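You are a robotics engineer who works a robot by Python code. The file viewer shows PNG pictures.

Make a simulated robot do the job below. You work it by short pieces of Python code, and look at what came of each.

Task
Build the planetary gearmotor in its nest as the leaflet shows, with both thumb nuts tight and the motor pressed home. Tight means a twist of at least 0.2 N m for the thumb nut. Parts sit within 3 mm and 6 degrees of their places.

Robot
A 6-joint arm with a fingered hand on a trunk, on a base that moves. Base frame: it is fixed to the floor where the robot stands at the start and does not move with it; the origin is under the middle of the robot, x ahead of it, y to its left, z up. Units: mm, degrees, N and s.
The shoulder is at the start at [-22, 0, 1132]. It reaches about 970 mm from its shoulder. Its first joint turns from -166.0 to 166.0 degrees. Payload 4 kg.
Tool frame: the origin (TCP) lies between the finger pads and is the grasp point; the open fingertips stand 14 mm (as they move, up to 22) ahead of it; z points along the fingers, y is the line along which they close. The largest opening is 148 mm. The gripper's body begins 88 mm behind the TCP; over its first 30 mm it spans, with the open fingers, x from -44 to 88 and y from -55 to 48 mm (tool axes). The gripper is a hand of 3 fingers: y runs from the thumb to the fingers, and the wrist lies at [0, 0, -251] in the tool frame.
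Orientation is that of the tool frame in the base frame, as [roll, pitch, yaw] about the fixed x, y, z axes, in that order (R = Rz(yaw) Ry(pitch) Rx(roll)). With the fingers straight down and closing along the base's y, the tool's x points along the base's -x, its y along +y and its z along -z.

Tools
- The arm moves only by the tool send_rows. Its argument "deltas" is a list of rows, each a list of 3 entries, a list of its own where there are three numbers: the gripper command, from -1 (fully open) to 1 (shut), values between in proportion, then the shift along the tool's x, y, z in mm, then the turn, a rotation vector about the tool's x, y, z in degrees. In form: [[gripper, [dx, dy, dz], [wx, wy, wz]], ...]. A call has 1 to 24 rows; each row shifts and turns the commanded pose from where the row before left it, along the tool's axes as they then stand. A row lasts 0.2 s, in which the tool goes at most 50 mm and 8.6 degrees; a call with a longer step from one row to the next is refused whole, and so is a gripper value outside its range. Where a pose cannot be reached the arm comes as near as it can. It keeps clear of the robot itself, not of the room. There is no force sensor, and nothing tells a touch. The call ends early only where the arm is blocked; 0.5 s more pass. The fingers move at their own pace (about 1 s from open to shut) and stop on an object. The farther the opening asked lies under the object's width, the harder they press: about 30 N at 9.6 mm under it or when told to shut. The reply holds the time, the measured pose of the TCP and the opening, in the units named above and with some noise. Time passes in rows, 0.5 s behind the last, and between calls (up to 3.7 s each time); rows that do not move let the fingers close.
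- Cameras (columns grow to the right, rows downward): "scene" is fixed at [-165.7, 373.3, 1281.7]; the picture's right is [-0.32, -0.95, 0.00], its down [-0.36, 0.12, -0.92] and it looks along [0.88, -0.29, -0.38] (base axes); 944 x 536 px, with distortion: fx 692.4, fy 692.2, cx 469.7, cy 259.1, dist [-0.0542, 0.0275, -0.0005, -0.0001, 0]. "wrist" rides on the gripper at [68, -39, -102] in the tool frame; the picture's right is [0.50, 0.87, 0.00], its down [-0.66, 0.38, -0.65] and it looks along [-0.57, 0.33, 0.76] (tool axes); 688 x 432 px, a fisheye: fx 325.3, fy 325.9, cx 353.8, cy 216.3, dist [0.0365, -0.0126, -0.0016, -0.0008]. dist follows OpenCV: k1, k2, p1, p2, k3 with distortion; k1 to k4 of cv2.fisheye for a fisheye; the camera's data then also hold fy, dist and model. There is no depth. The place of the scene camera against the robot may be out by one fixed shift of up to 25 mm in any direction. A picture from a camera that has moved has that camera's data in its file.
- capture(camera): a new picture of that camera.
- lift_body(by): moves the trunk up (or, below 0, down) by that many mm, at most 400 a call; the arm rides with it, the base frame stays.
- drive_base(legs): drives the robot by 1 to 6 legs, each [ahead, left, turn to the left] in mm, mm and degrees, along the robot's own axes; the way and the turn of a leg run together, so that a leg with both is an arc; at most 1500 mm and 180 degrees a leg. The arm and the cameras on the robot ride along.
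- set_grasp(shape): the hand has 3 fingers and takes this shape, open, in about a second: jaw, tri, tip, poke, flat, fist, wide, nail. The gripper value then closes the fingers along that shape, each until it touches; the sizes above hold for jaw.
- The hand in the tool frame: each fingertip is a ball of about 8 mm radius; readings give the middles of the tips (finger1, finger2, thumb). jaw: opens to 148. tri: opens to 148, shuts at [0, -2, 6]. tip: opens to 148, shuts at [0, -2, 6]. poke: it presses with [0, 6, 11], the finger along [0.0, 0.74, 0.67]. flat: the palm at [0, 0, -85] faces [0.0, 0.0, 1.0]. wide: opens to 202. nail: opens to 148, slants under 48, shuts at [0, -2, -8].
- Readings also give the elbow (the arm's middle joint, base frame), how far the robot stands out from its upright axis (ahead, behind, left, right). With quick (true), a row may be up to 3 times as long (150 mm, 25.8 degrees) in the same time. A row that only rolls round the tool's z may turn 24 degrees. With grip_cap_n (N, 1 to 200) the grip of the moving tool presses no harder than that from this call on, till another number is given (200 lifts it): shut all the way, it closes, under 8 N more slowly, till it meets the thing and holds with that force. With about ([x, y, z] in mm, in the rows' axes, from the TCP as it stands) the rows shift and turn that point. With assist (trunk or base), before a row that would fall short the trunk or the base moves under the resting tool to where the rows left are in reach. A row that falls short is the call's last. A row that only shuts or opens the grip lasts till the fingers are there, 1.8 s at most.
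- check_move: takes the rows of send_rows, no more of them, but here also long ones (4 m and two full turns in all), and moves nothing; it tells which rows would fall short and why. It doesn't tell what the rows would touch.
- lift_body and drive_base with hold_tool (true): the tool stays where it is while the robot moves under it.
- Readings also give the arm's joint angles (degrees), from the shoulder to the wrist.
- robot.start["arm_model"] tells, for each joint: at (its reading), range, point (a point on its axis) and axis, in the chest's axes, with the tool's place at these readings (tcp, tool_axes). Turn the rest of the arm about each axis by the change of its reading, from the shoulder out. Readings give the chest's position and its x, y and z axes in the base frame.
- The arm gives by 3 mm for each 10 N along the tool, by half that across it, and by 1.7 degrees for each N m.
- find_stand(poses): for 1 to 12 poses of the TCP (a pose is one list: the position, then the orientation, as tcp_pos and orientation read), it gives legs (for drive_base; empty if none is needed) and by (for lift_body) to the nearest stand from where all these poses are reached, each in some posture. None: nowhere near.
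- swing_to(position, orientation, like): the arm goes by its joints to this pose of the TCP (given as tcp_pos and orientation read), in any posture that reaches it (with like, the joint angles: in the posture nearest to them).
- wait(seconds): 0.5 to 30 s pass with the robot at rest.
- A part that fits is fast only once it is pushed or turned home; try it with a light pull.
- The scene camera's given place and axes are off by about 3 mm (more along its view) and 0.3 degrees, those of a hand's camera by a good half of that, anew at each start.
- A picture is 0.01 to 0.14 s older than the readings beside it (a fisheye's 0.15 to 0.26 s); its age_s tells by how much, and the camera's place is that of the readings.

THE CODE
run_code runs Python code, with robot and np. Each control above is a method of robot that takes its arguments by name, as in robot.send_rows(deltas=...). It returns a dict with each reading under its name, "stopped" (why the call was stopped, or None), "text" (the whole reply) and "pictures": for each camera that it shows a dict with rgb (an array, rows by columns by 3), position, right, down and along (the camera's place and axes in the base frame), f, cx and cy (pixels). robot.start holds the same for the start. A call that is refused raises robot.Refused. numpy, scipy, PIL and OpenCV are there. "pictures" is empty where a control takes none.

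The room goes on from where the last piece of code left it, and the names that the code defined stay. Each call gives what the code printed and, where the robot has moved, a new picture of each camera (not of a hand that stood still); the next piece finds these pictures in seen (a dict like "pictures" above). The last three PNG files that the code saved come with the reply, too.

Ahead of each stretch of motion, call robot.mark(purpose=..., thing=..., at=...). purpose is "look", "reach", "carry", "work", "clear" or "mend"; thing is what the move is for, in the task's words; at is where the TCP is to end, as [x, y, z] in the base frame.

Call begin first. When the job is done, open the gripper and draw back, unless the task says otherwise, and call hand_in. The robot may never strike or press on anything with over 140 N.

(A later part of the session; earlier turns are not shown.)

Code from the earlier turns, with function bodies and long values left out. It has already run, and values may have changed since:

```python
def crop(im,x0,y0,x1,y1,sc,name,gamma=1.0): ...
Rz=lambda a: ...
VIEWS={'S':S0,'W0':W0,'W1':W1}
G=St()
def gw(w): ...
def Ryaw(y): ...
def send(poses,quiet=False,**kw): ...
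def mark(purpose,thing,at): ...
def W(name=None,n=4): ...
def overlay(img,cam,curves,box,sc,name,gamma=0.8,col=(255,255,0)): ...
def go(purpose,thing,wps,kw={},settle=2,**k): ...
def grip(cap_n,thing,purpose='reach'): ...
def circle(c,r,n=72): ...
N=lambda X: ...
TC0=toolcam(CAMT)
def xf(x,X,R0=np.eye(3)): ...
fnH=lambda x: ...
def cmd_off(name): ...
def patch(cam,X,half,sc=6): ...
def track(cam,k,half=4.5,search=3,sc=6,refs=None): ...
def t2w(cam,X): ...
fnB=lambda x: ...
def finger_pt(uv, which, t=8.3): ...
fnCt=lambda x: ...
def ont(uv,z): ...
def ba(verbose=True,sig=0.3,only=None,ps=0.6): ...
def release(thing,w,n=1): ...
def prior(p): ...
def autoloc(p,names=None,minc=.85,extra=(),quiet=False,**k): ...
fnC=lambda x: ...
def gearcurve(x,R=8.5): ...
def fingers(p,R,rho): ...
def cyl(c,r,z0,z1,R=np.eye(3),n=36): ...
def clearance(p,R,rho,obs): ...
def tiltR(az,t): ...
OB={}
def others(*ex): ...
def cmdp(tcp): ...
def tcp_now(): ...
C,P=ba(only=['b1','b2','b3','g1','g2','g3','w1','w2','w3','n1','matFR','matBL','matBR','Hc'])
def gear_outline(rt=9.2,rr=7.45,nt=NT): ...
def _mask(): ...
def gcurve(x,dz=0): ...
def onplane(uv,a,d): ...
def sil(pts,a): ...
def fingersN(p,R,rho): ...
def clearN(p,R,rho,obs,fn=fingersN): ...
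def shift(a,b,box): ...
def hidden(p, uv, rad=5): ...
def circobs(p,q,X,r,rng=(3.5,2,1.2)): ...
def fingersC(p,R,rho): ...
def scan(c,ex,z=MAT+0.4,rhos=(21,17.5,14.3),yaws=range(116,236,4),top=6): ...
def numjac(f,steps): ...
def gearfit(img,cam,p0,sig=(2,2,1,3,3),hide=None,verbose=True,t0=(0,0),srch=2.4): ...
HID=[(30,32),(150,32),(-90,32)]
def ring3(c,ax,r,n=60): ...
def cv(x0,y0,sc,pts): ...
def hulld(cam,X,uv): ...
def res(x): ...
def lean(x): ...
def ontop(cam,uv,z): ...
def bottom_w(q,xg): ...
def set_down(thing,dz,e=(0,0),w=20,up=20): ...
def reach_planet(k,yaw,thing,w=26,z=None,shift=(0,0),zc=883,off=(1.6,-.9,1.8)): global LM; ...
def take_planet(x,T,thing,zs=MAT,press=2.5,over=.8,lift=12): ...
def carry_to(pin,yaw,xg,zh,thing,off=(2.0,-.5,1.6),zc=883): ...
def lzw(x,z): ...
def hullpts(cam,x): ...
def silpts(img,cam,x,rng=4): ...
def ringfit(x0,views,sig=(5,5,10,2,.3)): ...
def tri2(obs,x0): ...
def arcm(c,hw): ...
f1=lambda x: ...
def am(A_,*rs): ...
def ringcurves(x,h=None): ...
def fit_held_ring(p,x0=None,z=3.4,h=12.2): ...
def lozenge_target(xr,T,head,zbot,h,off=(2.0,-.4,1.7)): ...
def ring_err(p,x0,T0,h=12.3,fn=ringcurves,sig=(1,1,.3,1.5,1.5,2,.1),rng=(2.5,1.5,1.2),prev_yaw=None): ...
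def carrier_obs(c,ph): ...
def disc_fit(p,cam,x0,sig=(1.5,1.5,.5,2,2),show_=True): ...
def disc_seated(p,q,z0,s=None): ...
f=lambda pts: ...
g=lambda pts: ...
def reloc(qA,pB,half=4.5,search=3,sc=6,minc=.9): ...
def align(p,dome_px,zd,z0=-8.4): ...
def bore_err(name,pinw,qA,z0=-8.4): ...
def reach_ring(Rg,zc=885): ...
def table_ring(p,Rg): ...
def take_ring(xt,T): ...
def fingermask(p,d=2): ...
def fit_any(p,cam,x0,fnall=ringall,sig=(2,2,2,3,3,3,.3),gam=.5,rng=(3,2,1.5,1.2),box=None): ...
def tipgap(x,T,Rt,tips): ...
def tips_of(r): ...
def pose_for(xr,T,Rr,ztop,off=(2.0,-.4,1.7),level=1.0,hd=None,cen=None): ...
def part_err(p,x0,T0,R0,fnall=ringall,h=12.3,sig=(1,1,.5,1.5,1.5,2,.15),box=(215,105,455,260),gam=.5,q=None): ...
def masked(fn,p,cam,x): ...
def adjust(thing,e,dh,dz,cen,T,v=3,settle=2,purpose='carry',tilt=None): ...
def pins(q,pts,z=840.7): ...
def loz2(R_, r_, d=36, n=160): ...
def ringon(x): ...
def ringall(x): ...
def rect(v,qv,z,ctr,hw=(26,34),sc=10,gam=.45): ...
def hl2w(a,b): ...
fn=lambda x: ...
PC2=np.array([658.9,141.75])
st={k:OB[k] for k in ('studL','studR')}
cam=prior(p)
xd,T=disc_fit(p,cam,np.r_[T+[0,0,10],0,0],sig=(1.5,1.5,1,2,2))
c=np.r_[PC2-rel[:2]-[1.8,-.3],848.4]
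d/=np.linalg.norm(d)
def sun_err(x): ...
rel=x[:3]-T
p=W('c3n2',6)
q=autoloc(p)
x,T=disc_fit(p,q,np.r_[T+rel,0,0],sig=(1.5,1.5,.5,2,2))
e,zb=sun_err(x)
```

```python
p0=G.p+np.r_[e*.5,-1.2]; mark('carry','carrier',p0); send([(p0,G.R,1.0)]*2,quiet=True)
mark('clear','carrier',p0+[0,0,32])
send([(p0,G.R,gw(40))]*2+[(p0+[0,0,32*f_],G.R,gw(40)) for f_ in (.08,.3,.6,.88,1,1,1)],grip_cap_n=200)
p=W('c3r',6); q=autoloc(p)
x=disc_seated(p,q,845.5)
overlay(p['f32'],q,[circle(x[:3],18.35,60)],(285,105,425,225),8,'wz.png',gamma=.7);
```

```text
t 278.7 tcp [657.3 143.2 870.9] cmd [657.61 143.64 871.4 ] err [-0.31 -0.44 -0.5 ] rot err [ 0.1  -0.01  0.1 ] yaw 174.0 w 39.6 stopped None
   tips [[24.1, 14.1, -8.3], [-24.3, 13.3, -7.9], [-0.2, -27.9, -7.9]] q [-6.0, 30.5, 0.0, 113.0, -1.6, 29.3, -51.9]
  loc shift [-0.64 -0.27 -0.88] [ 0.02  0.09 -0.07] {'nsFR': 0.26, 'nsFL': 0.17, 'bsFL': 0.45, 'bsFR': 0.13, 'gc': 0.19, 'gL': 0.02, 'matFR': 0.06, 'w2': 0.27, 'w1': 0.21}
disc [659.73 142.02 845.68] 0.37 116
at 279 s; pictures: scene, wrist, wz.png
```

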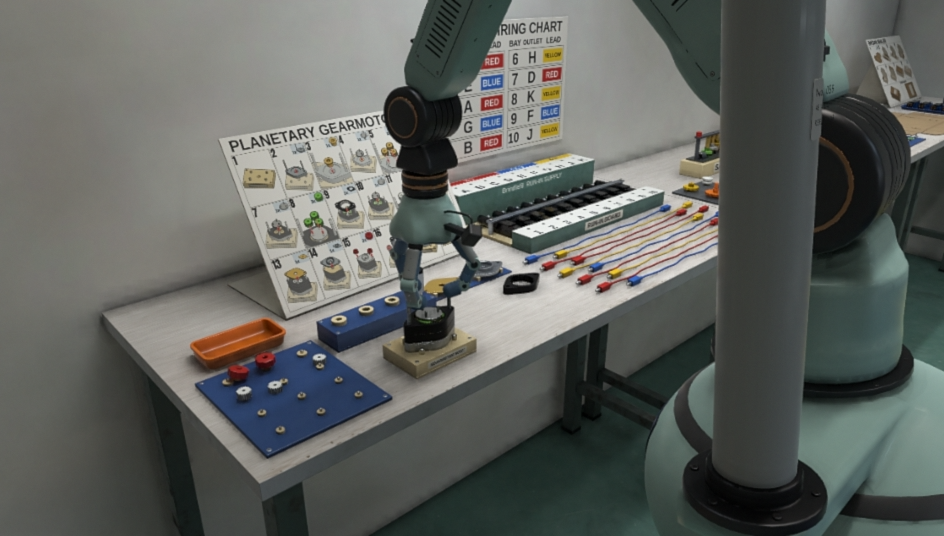

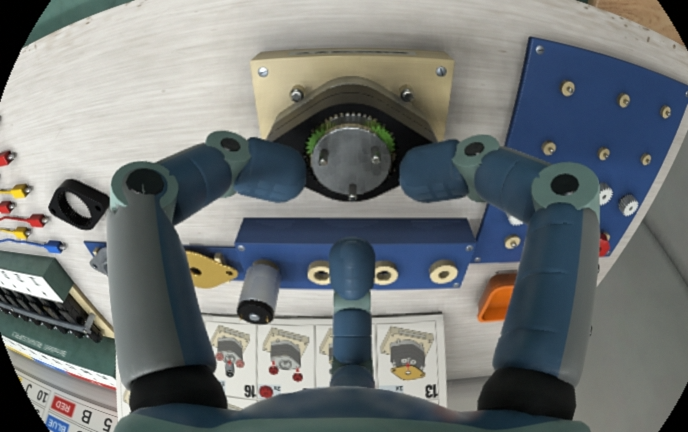

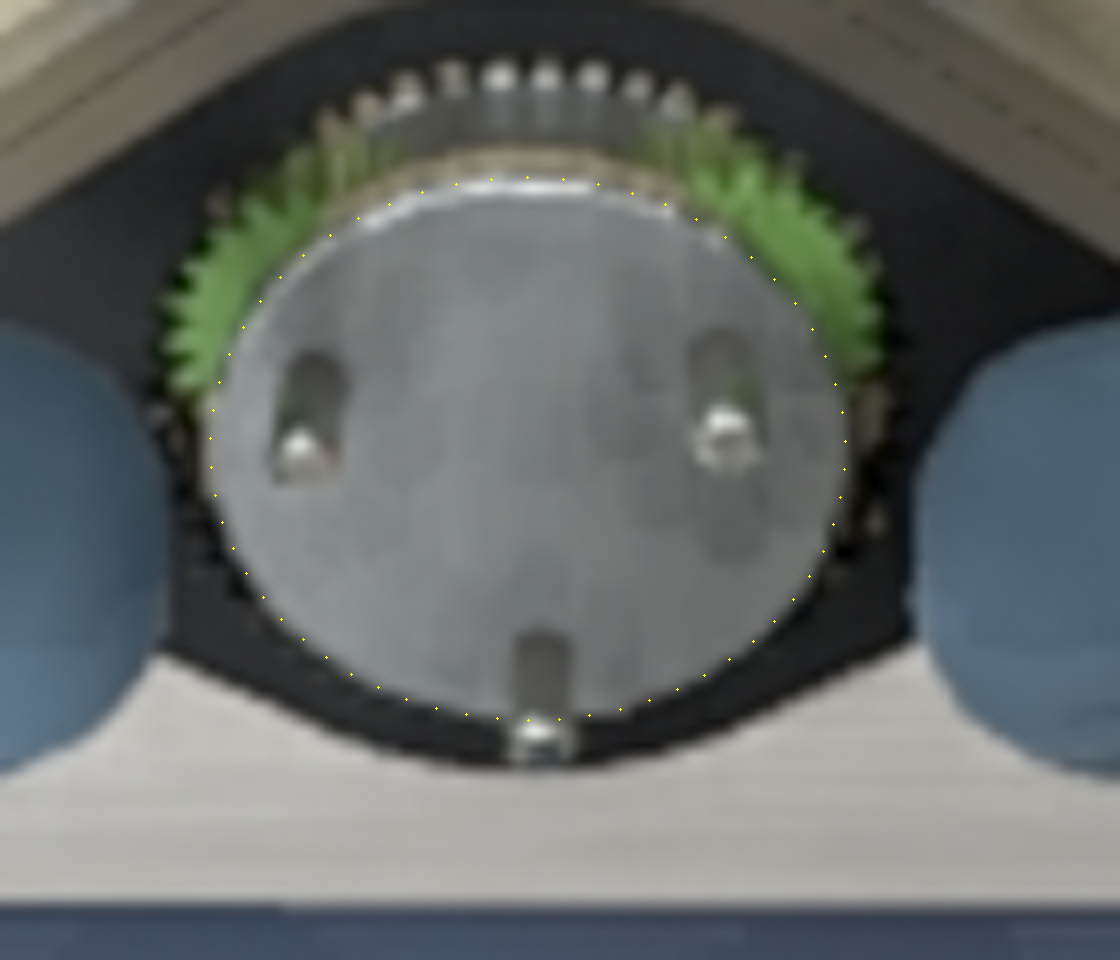

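```python
ZD=854.5
X=pins(q,cv(285,105,8,[(305,456),(541,738),(727,438)]),ZD); pinR,pinB,pinL=X
print(scan(P['w3'],('w3',),yaws=range(100,236,4)))
print(scan(P['w2'],('w3','w2','w1'),yaws=range(100,260,4)))
print(scan(P['w2'],('w3','w2','w1'),yaws=range(100,260,4),rhos=(19,16.5,14.3)))
print(scan(P['w1'],('w3','w1'),z=789.3,yaws=range(100,260,4)))
p,q,x,T=reach_planet('w3',146,'white planet',w=26,zc=886)
```

```text
centre [659.67 141.91] -AX [1.45 1.06] in (head,left) [1.76 0.34] r [13.19 13.13 12.98] az [267.2  28.1 147.5]
[((2.5, 'pw3'), 148), ((1.8, 'pw3'), 144), ((1.7, 'pw3'), 152), ((1.0, 'pw3'), 140), ((0.9, 'pw3'), 156), ((0.2, 'pw3'), 136)]
[((-1.6, 'n1'), 180), ((-2.4, 'n2'), 176), ((-3.4, 'pg2'), 256), ((-3.4, 'pg2'), 136), ((-3.5, 'pw2'), 252), ((-3.5, 'pw2'), 132)]
[((-0.6, 'n1'), 180), ((-1.5, 'n2'), 176), ((-2.3, 'n1'), 184), ((-3.4, 'pg2'), 256), ((-3.4, 'pg2'), 140), ((-3.4, 'pg2'), 136)]
[((2.7, 'w2'), 220), ((2.7, 'w2'), 100), ((2.2, 'pg1'), 224), ((2.2, 'pg1'), 104), ((2.0, 'pg1'), 244), ((2.0, 'pg1'), 124)]
t 281.8 tcp [672.4 293.9 787.4] cmd [673.81 295.61 786.85] err [-1.41 -1.71  0.55] rot err [0.14 0.03 0.4 ] yaw 146.0 w 25.1 stopped None
   tips [[17.9, 9.8, -8.4], [-18.6, 10.1, -7.4], [-0.2, -21.0, -7.9]] q [-18.3, 50.9, 0.0, 87.4, -4.0, 34.9, -10.2]
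  loc shift [-1.19 -0.36 -1.35] [ 0.05 -0.08 -0.  ] {'w2': 0.17, 'w1': 0.15}
off [ 1.   -0.09  0.65]
  gear [675.25 294.77 794.54   0.17   1.35   3.86] rms 0.18
in tool [-0.79 -0.38 -7.04]
at 282 s; pictures: scene, wrist, wz.png
```

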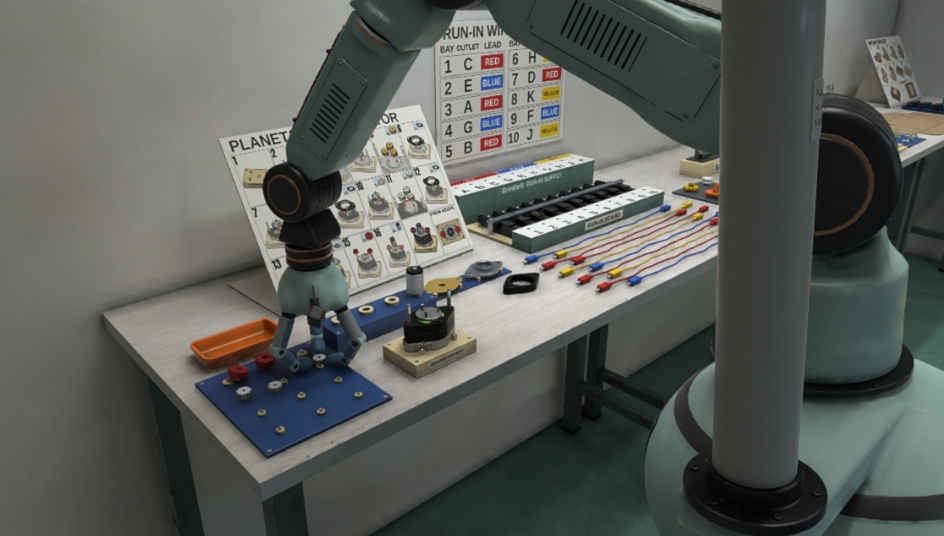

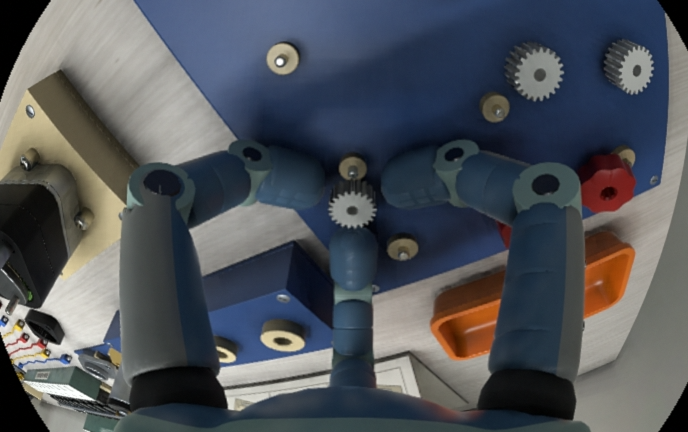

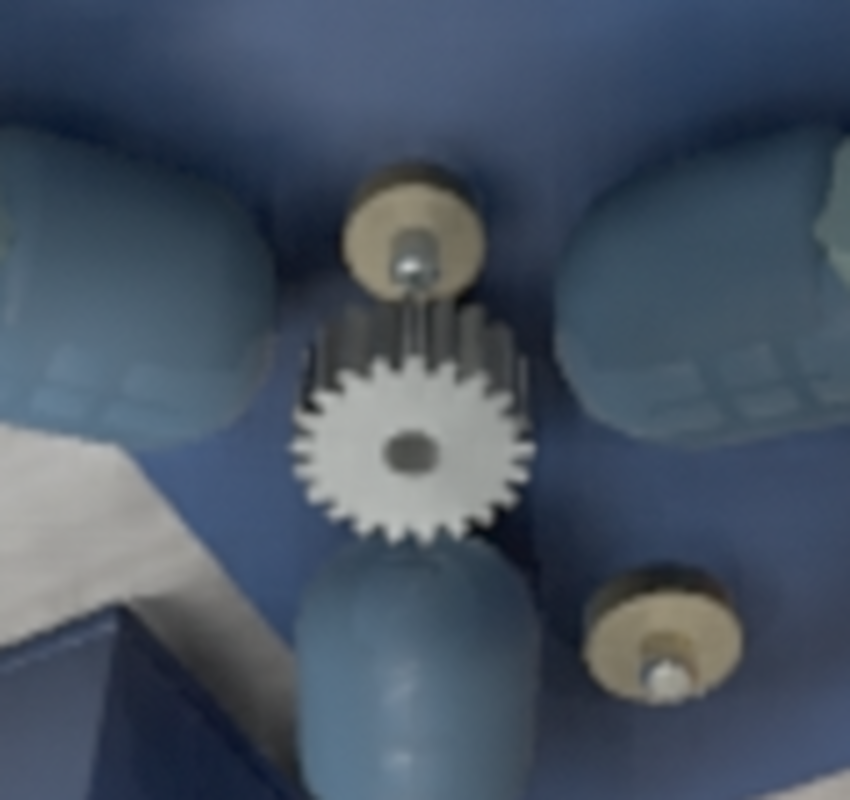

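```python
p,xg=take_planet(x,T,'white planet',over=1.1,lift=14)
```

```text
t 282.8 tcp [674.5 293.8 785.2] cmd [674.59 295.35 784.3 ] err [-0.09 -1.55  0.9 ] rot err [0.14 0.03 0.4 ] yaw 146.0 w 25.4 stopped None
   tips [[17.9, 9.8, -8.4], [-18.2, 11.1, -7.4], [-0.2, -21.0, -7.9]] q [-18.2, 51.1, 0.0, 87.2, -3.9, 34.9, -10.3]
t 283.5 tcp [674.6 293.8 785.3] cmd [674.59 295.35 784.3 ] err [ 0.01 -1.55  1.  ] rot err [ 0.22 -0.03  0.4 ] yaw 146.0 w 14.5 stopped None
   tips [[12.8, 7.0, -8.1], [-12.3, 7.8, -7.8], [0.3, -14.6, -8.0]] q [-18.2, 51.1, 0.0, 87.2, -3.9, 34.8, -10.3]
t 284.2 tcp [674.3 293.6 784.7] cmd [674.59 295.35 781.8 ] err [-0.29 -1.75  2.9 ] rot err [ 0.08 -0.06  0.4 ] yaw 146.0 w 15.2 stopped None
   tips [[11.7, 7.2, -9.2], [-12.2, 7.2, -9.5], [0.2, -15.4, -8.0]] q [-18.2, 51.3, 0.0, 87.1, -3.9, 34.7, -10.3]
t 285.0 tcp [674.  293.9 795.3] cmd [674.59 295.35 795.8 ] err [-0.59 -1.45 -0.5 ] rot err [ 0.08 -0.06  0.4 ] yaw 146.0 w 15.2 stopped None
   tips [[11.7, 7.2, -9.2], [-12.2, 7.2, -9.5], [0.2, -15.4, -8.0]] q [-18.2, 49.9, 0.0, 87.6, -3.9, 35.6, -10.4]
  gear [-0.95 -0.74 -8.16  1.89  0.09  5.14] rms 0.17
at 285 s; pictures: scene, wrist, wz.png
```

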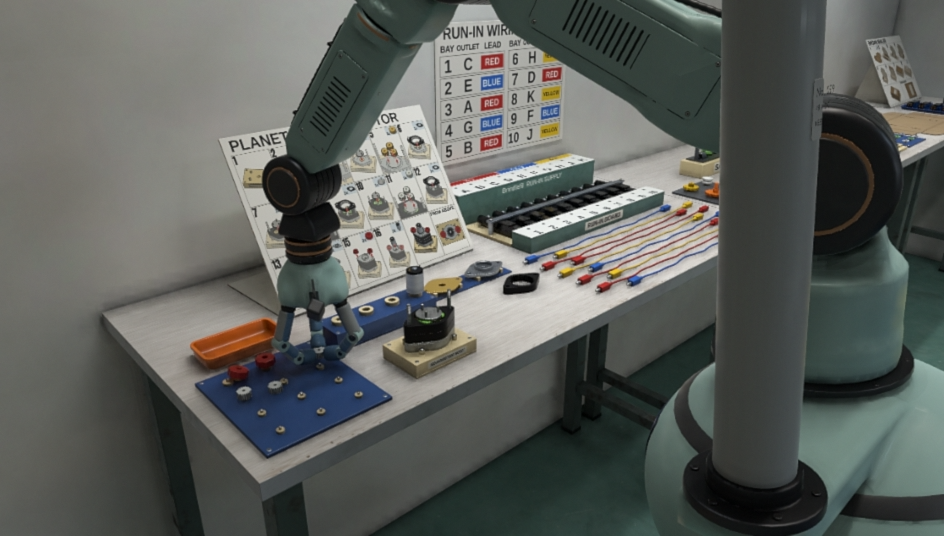

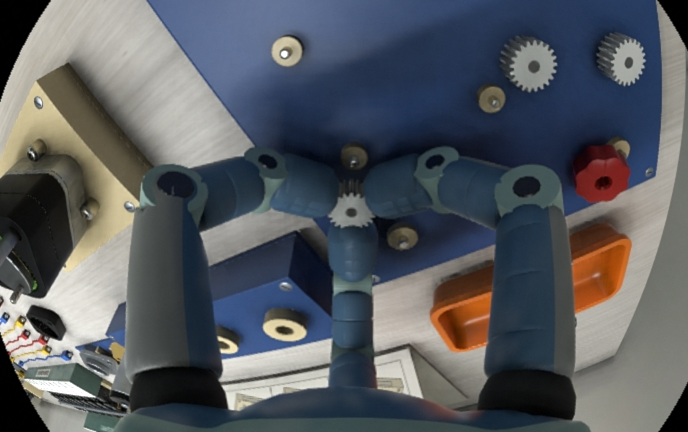

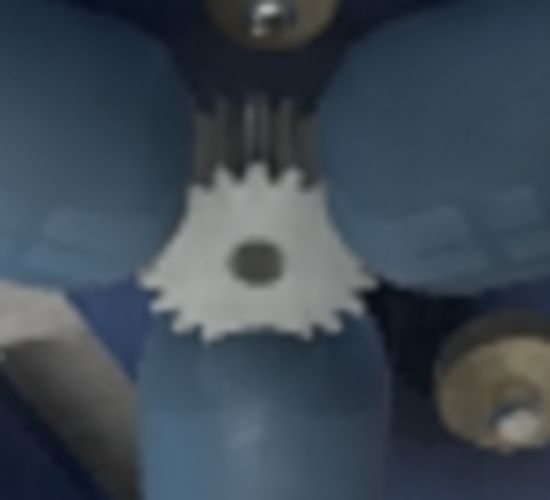

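```python
OB.pop('w3')
print([(yw,clearN(np.r_[pinB[:2],846],Ryaw(yw),18,st,fingersC)) for yw in (108,112,116,120,124,128)])
r=carry_to(pinB,118,xg,ZD+18.7,'white planet',zc=885)
p=W('w3h',5); print(G.last['width'],G.p)
crop(p['f32'],290,100,440,260,7,'wz.png',0.8)
```

```text
[(108, (17.1, 'studR')), (112, (19.0, 'studR')), (116, (18.5, 'studL')), (120, (16.8, 'studL')), (124, (15.0, 'studL')), (128, (13.1, 'studL'))]
t 288.5 tcp [670.7 149.4 872. ] cmd [669.46 149.78 871.6 ] err [ 1.24 -0.38  0.4 ] rot err [0.04 0.14 0.2 ] yaw 118.0 w 15.6 stopped None
   tips [[12.1, 6.6, -8.9], [-12.5, 6.0, -8.9], [0.2, -15.4, -8.0]] q [-5.8, 31.7, 0.0, 110.1, -1.0, 31.0, 3.2]
15.6 [669.46 149.78 871.6 ]
at 289 s; pictures: scene, wrist, wz.png
```

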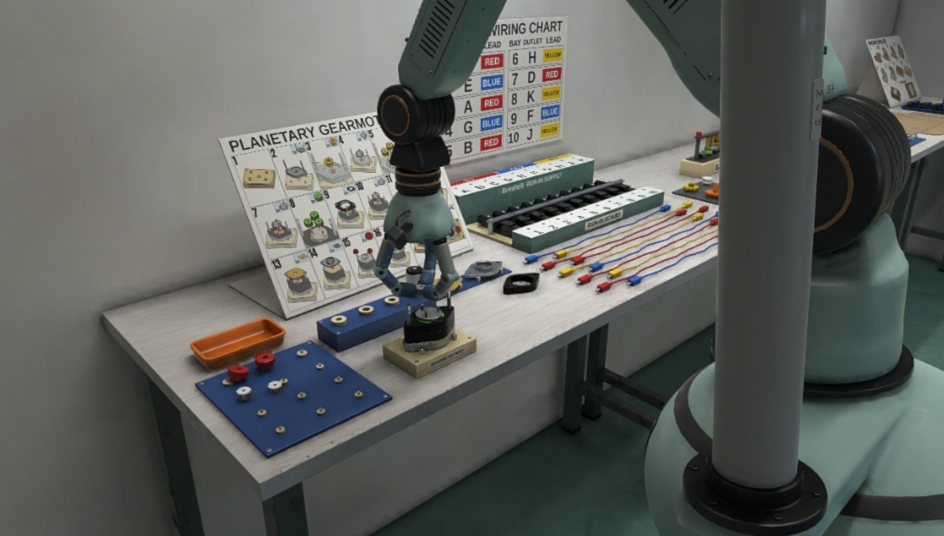

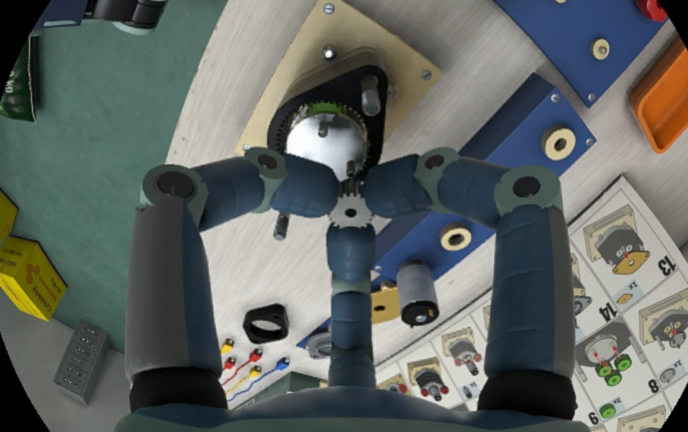

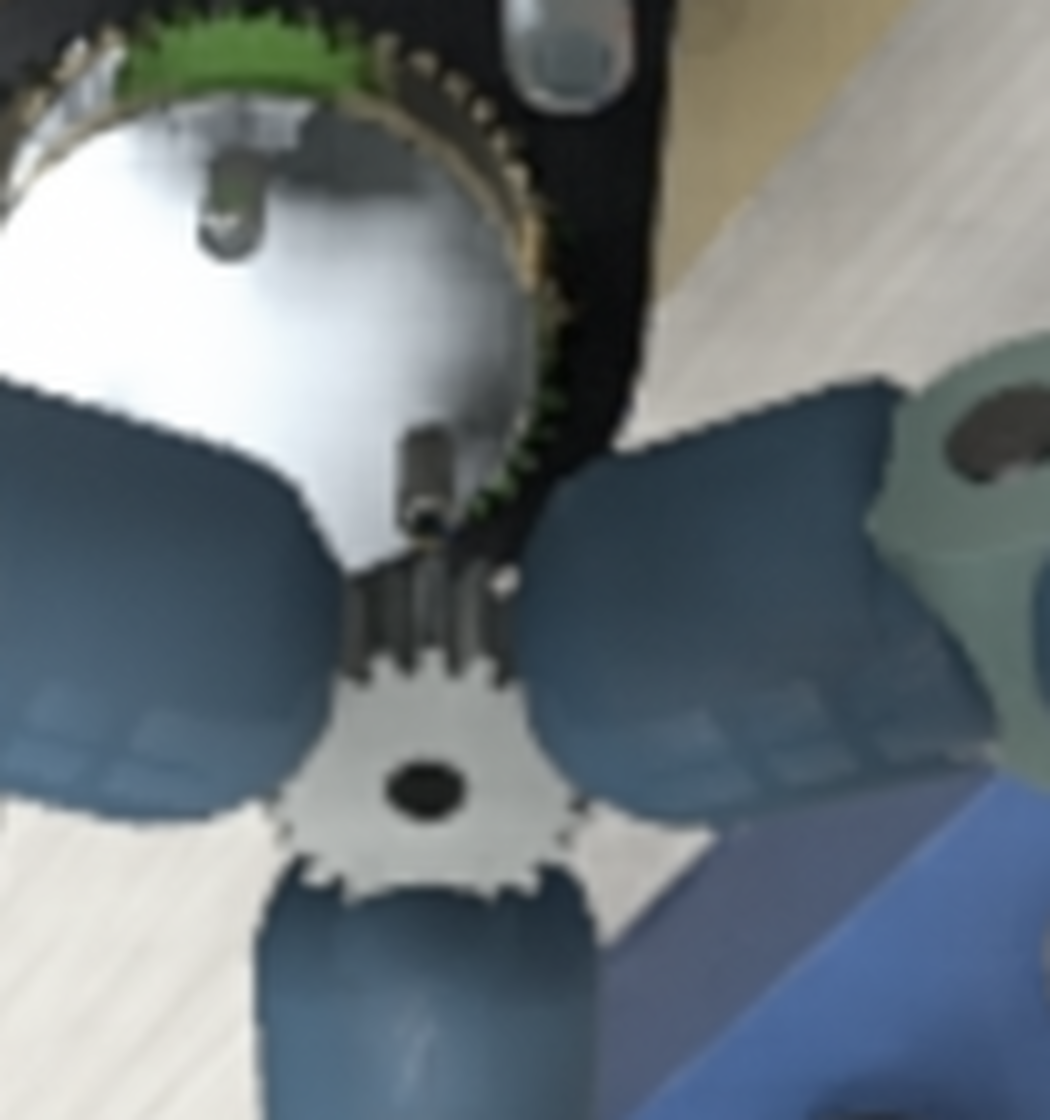

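```python
q=autoloc(p); qa=autoloc(VIEWS['c3r'],quiet=True)
XB,r1=tri2([(q,cv(290,100,7,[(427,520)])[0]),(qa,cv(285,105,8,[(541,738)])[0])],pinB); XL,r2=tri2([(q,cv(290,100,7,[(229,233)])[0]),(qa,cv(285,105,8,[(727,438)])[0])],pinL)
print(XB,r1,XL,r2)
ZD=float(np.clip((XB[2]+XL[2])/2,853.8,855.5)); print(ZD)
qA,pinw,e,zb=align(p,cv(290,100,7,[(427,520)])[0],ZD)
if np.linalg.norm(e)<3:
    go('carry','white planet',[dict(p=G.p+np.r_[e,ZD+2.4-zb],v=6)],settle=2,acc=5)
    p,q,xg,e,zb=bore_err('w3l',pinw,qA)
```

```text
loc shift [ 0.18 -0.94 -0.48] [ 0.02 -0.02 -0.06] {'bsFL': 0.07, 'bsFR': 0.36, 'gc': 0.53}
[670.95 147.86 855.24] [-0.1  -0.35 -0.2   0.33] [648.18 148.63 855.34] [ 0.07  0.22  0.13 -0.2 ]
855.29
pin [671.1  147.81 855.29] r 14.09 az 25.7 off [ 2.24 -0.74  1.22] ['bsFL', 'bsFR', 'gc']
  gear [-0.94 -0.87 -8.49 -0.   -1.29  6.69] rms 0.252
e [-0.34  0.11] bottom 872.1109912223328
t 289.7 tcp [669.2 149.5 857.4] cmd [669.13 149.89 857.18] err [ 0.07 -0.39  0.22] rot err [0.04 0.14 0.2 ] yaw 118.0 w 15.6 stopped None
   tips [[12.1, 6.6, -8.9], [-13.0, 6.0, -9.0], [0.2, -15.4, -8.0]] q [-5.9, 33.5, 0.0, 110.1, -1.1, 29.3, 3.3]
  reloc [ 0.16 -0.03  0.46] [ 0.02  0.02 -0.01] [0.2 0.1 0.3 0.1 0.  3.2 0.2 0.3 0. ]
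  gear [-0.9  -0.88 -8.56 -0.29 -1.12  6.53] rms 0.247
off [ 2.4  -0.71  1.66] bottom z 858.2 pin-bore [-0.16 -0.08]
at 290 s; pictures: scene, wrist, wz.png
```

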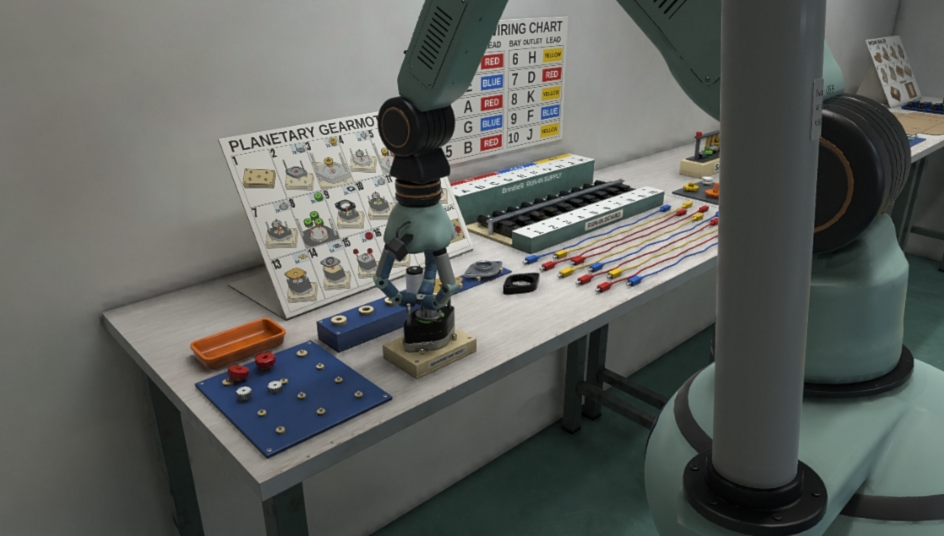

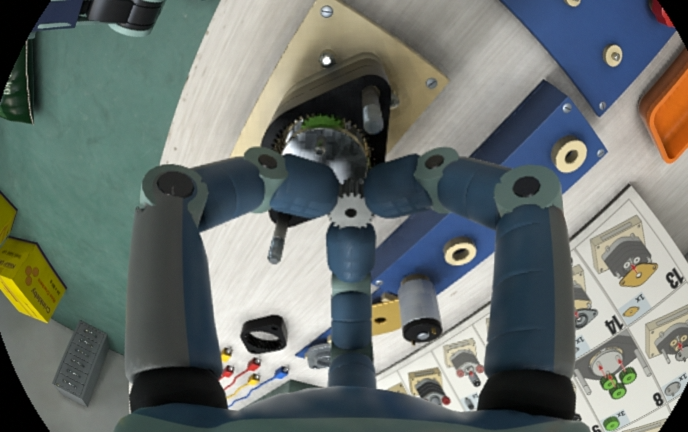

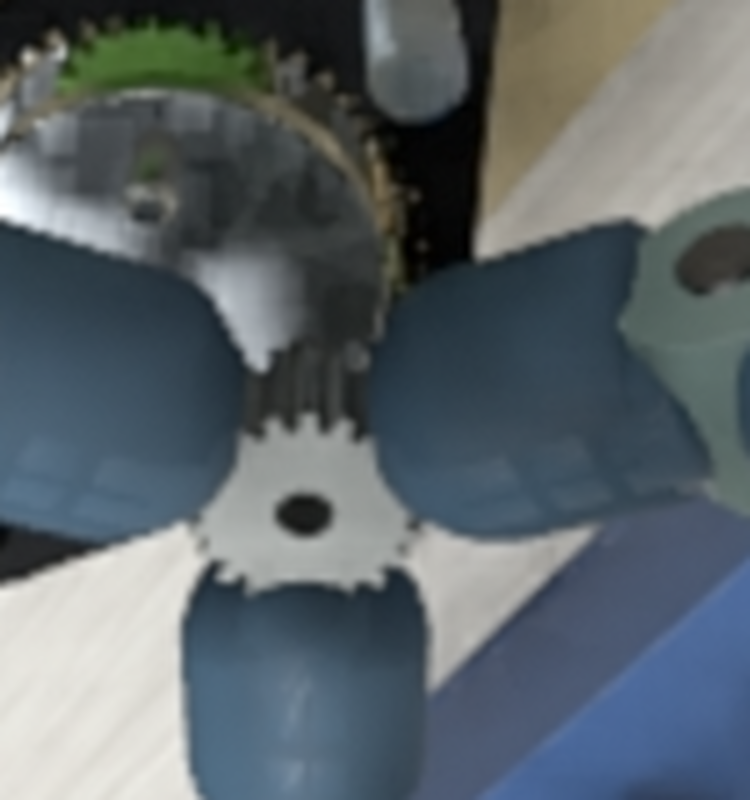

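```python
pa=set_down('white planet',7.0,e=e*.7,up=26)
p=W('w3d',4); crop(p['f32'],270,90,420,230,6,'wz.png',0.8)
```

```text
w 15.6
t 293.0 tcp [669.3 147.9 874.9] cmd [669.02 149.83 876.18] err [ 0.28 -1.93 -1.28] rot err [0.04 0.14 0.2 ] yaw 118.0 w 23.5 stopped None
   tips [[16.8, 10.1, -8.8], [-16.8, 10.1, -7.5], [0.1, -18.7, -8.0]] q [-5.8, 31.1, 0.0, 110.4, -1.0, 31.4, 3.2]
at 293 s; pictures: scene, wrist, wz.png
```

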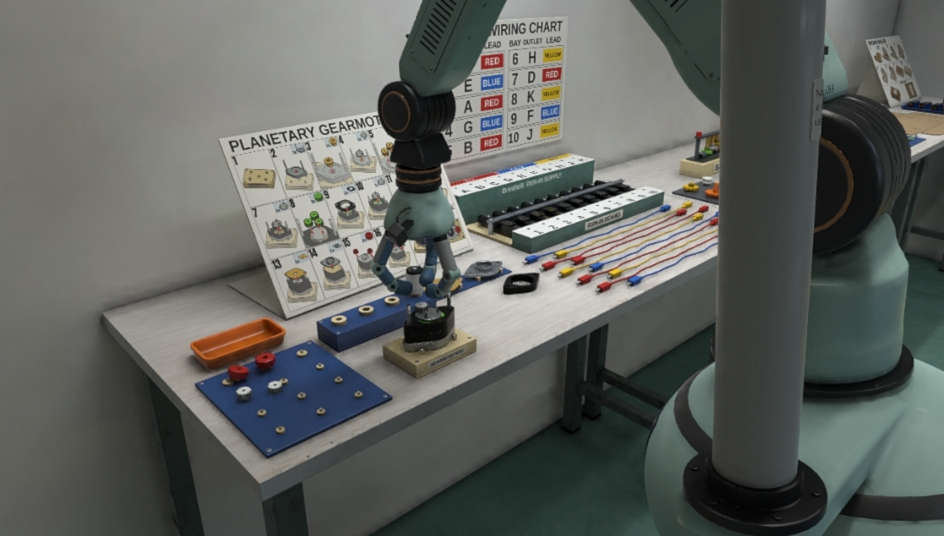

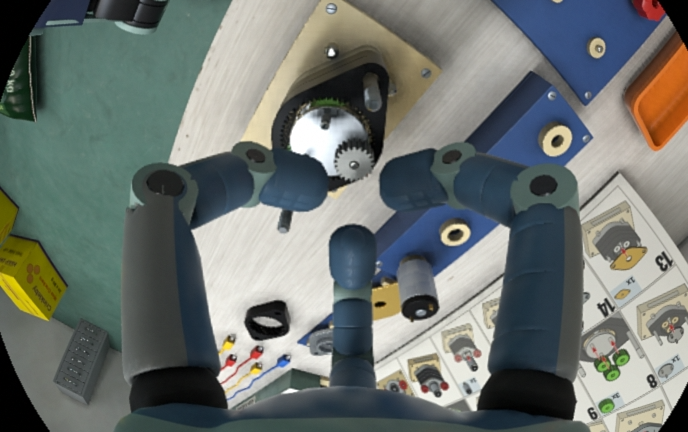

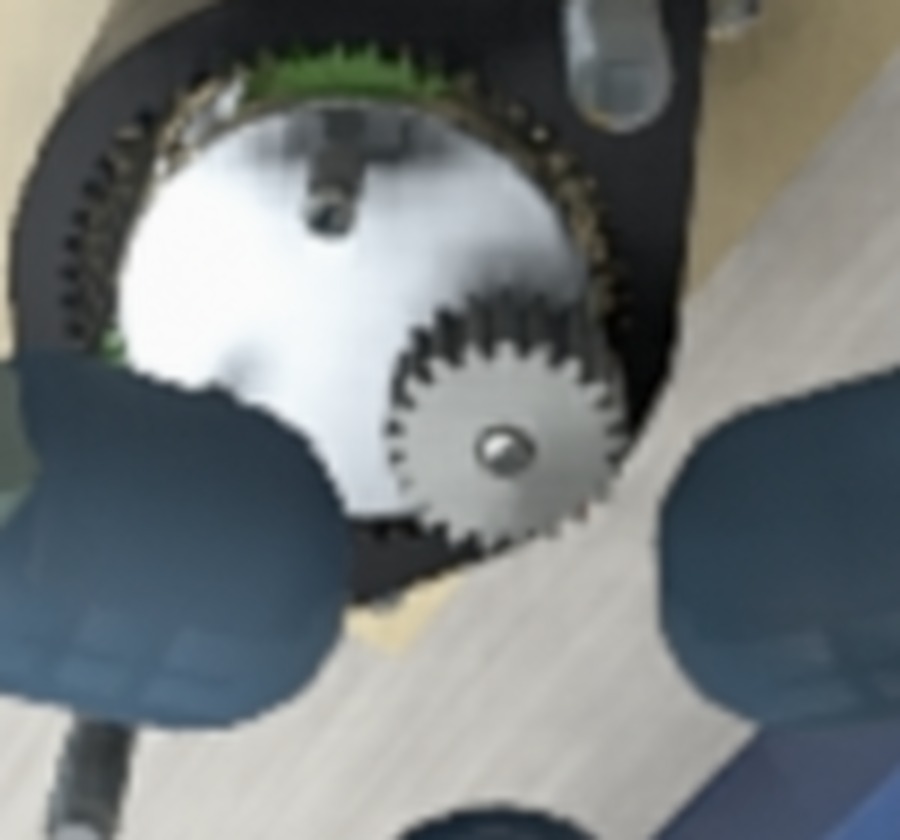

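```python
q=autoloc(p,quiet=True); pinL=ontop(q,cv(270,90,6,[(329,213)])[0],ZD); pinB=ontop(q,cv(270,90,6,[(504,451)])[0],ZD); print(pinL,pinB)
print(scan(P['w1'],('w1',),z=789.3,yaws=range(96,128,2),top=8))
p,q,x,T=reach_planet('w1',101,'white planet',w=25,z=791.5,zc=886)
```

```text
[646.97 149.91 855.29] [669.89 149.97 855.29]
[((3.1, 'pg1'), 102), ((2.7, 'w2'), 100), ((2.2, 'pg1'), 104), ((2.0, 'pg1'), 124), ((1.7, 'w2'), 98), ((1.4, 'pg1'), 106), ((1.4, 'n1'), 126), ((1.3, 'pg1'), 122)]
t 296.5 tcp [612.3 397.3 789.1] cmd [613.14 397.19 789.7 ] err [-0.84  0.11 -0.6 ] rot err [0.1  0.02 0.4 ] yaw 101.0 w 24.9 stopped None
   tips [[16.8, 10.1, -8.8], [-16.8, 10.1, -7.5], [1.0, -20.1, -8.4]] q [-29.2, 55.1, 0.0, 77.8, -5.3, 40.8, 46.3]
  loc shift [-1.73 -0.97 -0.3 ] [ 0.05 -0.1   0.02] {'w2': 0.07}
off [ 0.68 -0.84  1.51]
  gear [614.86 396.3  798.58   0.48   1.39   2.45] rms 0.3
in tool [-0.24  1.01 -7.37]
at 297 s; pictures: scene, wrist, wz.png
```

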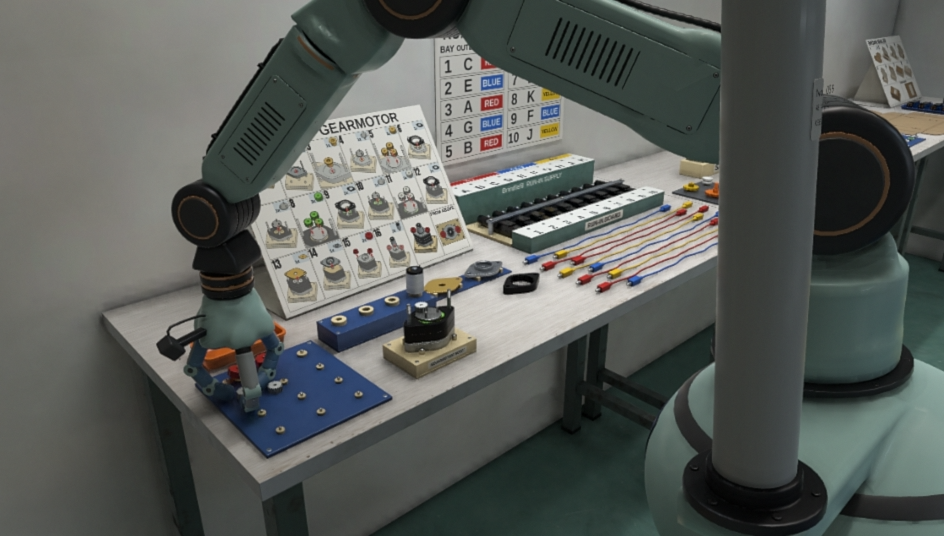

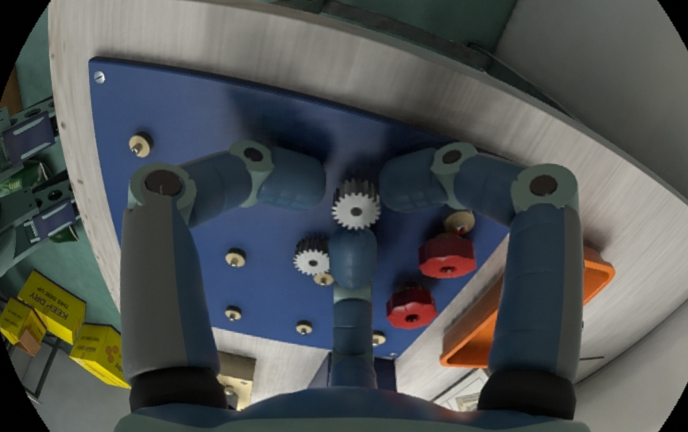

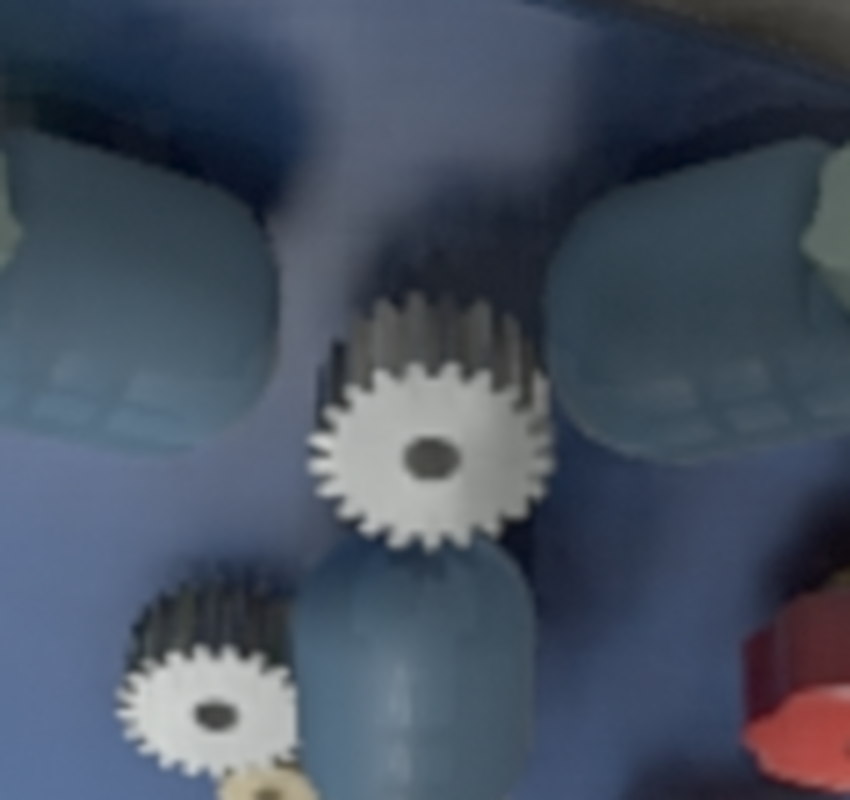

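```python
p,xg=take_planet(x,T,'white planet',zs=789.6,press=0,over=.8,lift=14)
xg=gearfit(p['f32'],TC0,np.array([0,-.3,-9.3]),sig=(2,2,.3,10,10),hide=HID); VIEWS['w1held']=p
```

```text
t 297.2 tcp [613.4 395.3 789.4] cmd [614.77 397.26 787.69] err [-1.37 -1.96  1.71] rot err [0.1  0.02 0.4 ] yaw 101.0 w 24.9 stopped None
   tips [[16.8, 10.1, -8.8], [-16.8, 10.1, -7.5], [1.0, -20.1, -8.4]] q [-29.0, 55.4, 0.0, 77.6, -5.2, 40.8, 46.1]
t 298.3 tcp [613.4 395.4 789.5] cmd [614.77 397.26 787.69] err [-1.37 -1.86  1.81] rot err [0.1  0.02 0.4 ] yaw 101.0 w 14.3 stopped None
   tips [[11.3, 6.8, -9.0], [-11.7, 6.6, -9.1], [-0.3, -15.4, -8.3]] q [-29.0, 55.4, 0.0, 77.6, -5.2, 40.7, 46.1]
t 299.1 tcp [613.4 395.3 800.2] cmd [614.77 397.26 801.69] err [-1.37 -1.96 -1.49] rot err [0.1  0.02 0.5 ] yaw 101.0 w 14.2 stopped None
   tips [[11.3, 6.8, -9.0], [-12.5, 6.9, -8.6], [-0.2, -15.3, -8.7]] q [-29.1, 53.9, 0.0, 78.1, -5.1, 41.7, 46.1]
  gear [-0.88 -0.69 -8.07  1.72 -0.59 12.11] rms 0.244
  gear [-0.11 -1.11 -9.12  1.87  0.08 12.  ] rms 0.246
at 299 s; pictures: scene, wrist, wz.png
```

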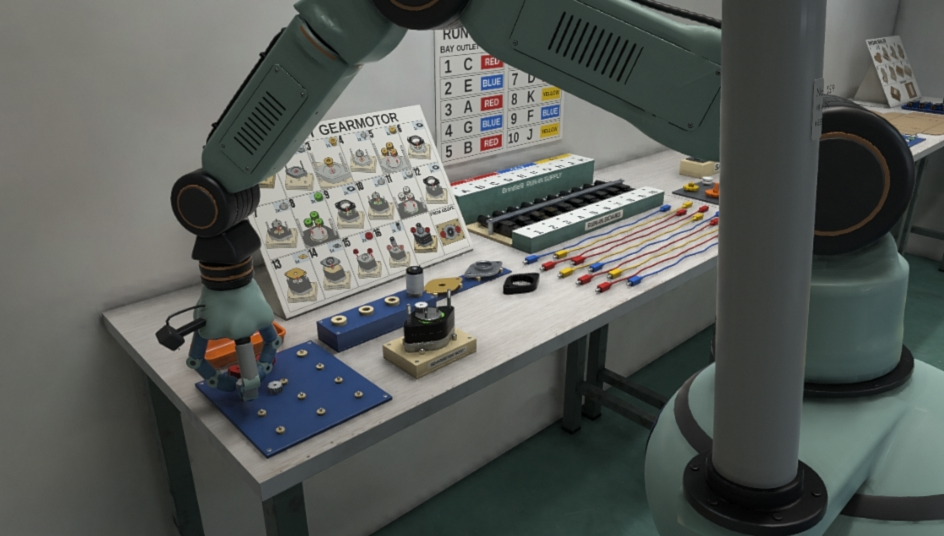

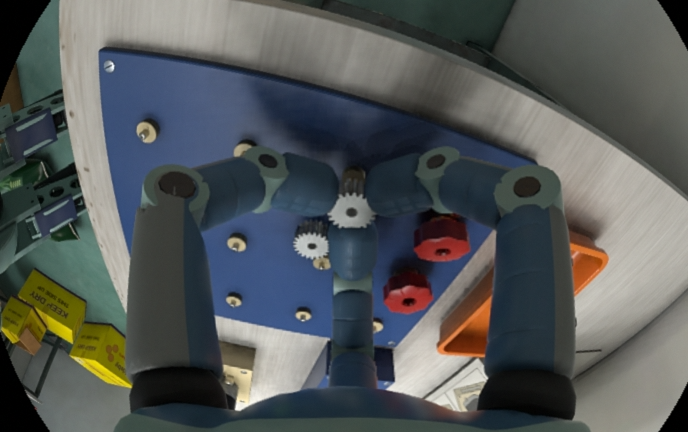

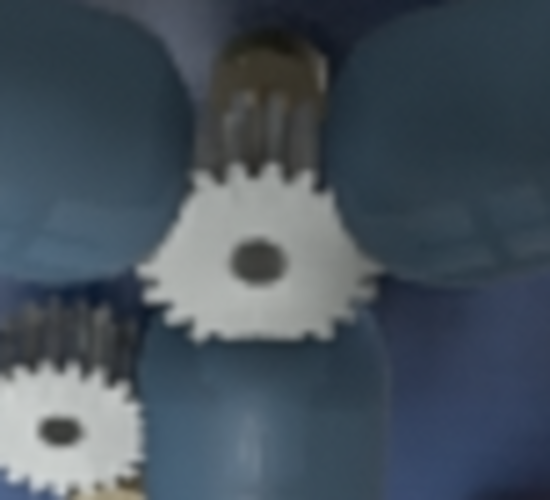

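```python
OB['pw1']=OB['pb1']+np.r_[P['w1'][:2]-OB['pb1'].mean(0)[:2],0]; OB.pop('w1')
r=carry_to(pinL,176,np.array([-.4,-.8,-8.6]),ZD+18.2,'white planet',zc=885)
p=W('w1h',5); print(G.last['width'],G.p)
crop(p['f32'],290,100,440,260,7,'wz.png',0.8)
```

```text
t 303.4 tcp [644.7 149.6 872.5] cmd [644.63 151.23 871.89] err [ 0.07 -1.63  0.61] rot err [0.21 0.19 0.1 ] yaw 176.0 w 14.0 stopped None
   tips [[11.3, 6.8, -9.0], [-12.0, 6.0, -8.1], [-0.5, -14.9, -9.0]] q [-7.5, 29.8, 0.0, 114.4, -1.7, 28.7, -52.4]
14.0 [644.63 151.23 871.89]
at 303 s; pictures: scene, wrist, wz.png
```

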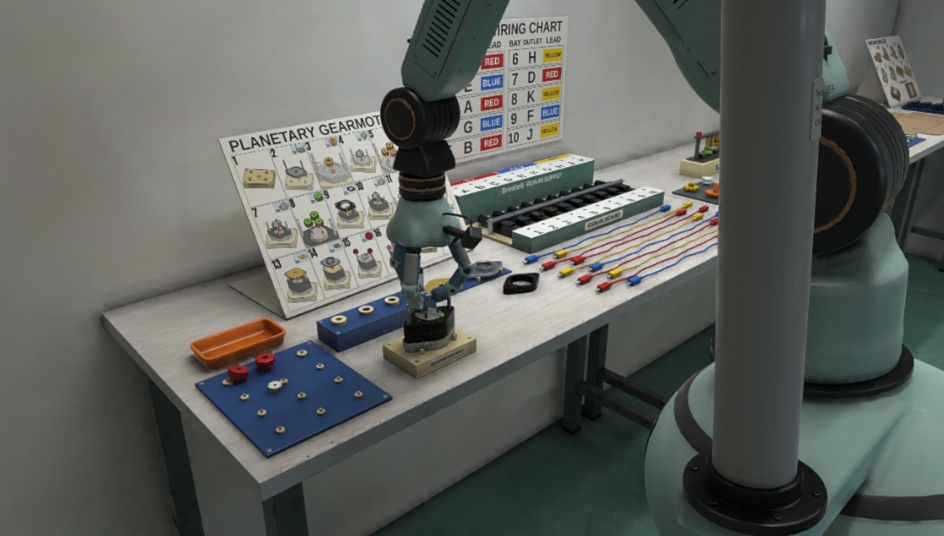

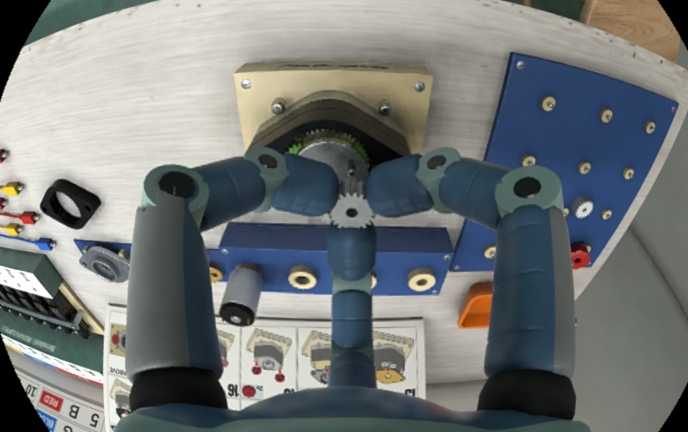

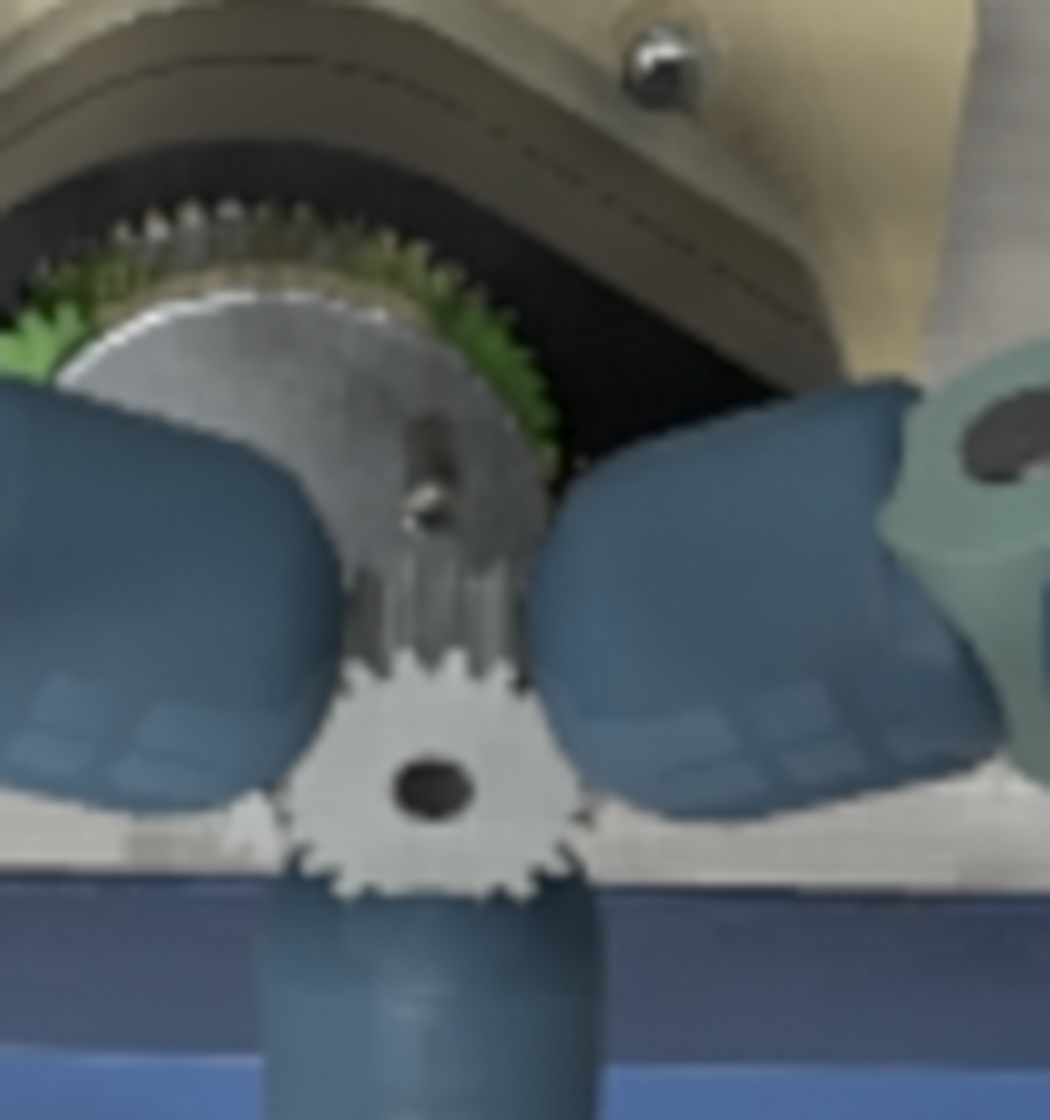

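```python
ZE=853.8
qA,pinw,e,zb=align(p,cv(290,100,7,[(428,508)])[0],ZE)
if np.linalg.norm(e)<3:
    go('carry','white planet',[dict(p=G.p+np.r_[e,ZE+2.5-zb],v=6)],settle=2,acc=5)
    p,q,xg,e,zb=bore_err('w1l',pinw,qA)
```

```text
pin [647.48 149.44 853.8 ] r 13.39 az 144.7 off [ 1.74 -0.89  1.47] ['nsFR', 'nsFL', 'bsFL', 'bsFR', 'gL', 'matFR', 'matFL', 'w2']
  gear [-0.88 -0.61 -8.25  0.09 -2.34 12.76] rms 0.271
e [ 0.08 -0.21] bottom 872.42279701753
t 304.8 tcp [644.  148.9 855.7] cmd [644.71 151.02 855.77] err [-0.71 -2.12 -0.07] rot err [0.21 0.19 0.1 ] yaw 176.0 w 14.0 stopped None
   tips [[11.3, 6.8, -9.0], [-12.0, 6.0, -8.1], [-0.5, -14.9, -9.0]] q [-7.5, 31.9, 0.0, 114.3, -1.8, 26.7, -52.3]
  reloc [-0.03  0.22 -0.75] [0.07 0.   0.01] [0.1 0.  0.2 0.1 0.1 0.  0.  0.4 0.3 0.1 0.3]
  gear [-0.79 -0.6  -8.3  -0.38 -1.72 12.39] rms 0.181
off [ 1.6  -0.72  0.63] bottom z 855.5 pin-bore [ 0.27 -0.22]
at 305 s; pictures: scene, wrist, wz.png
```

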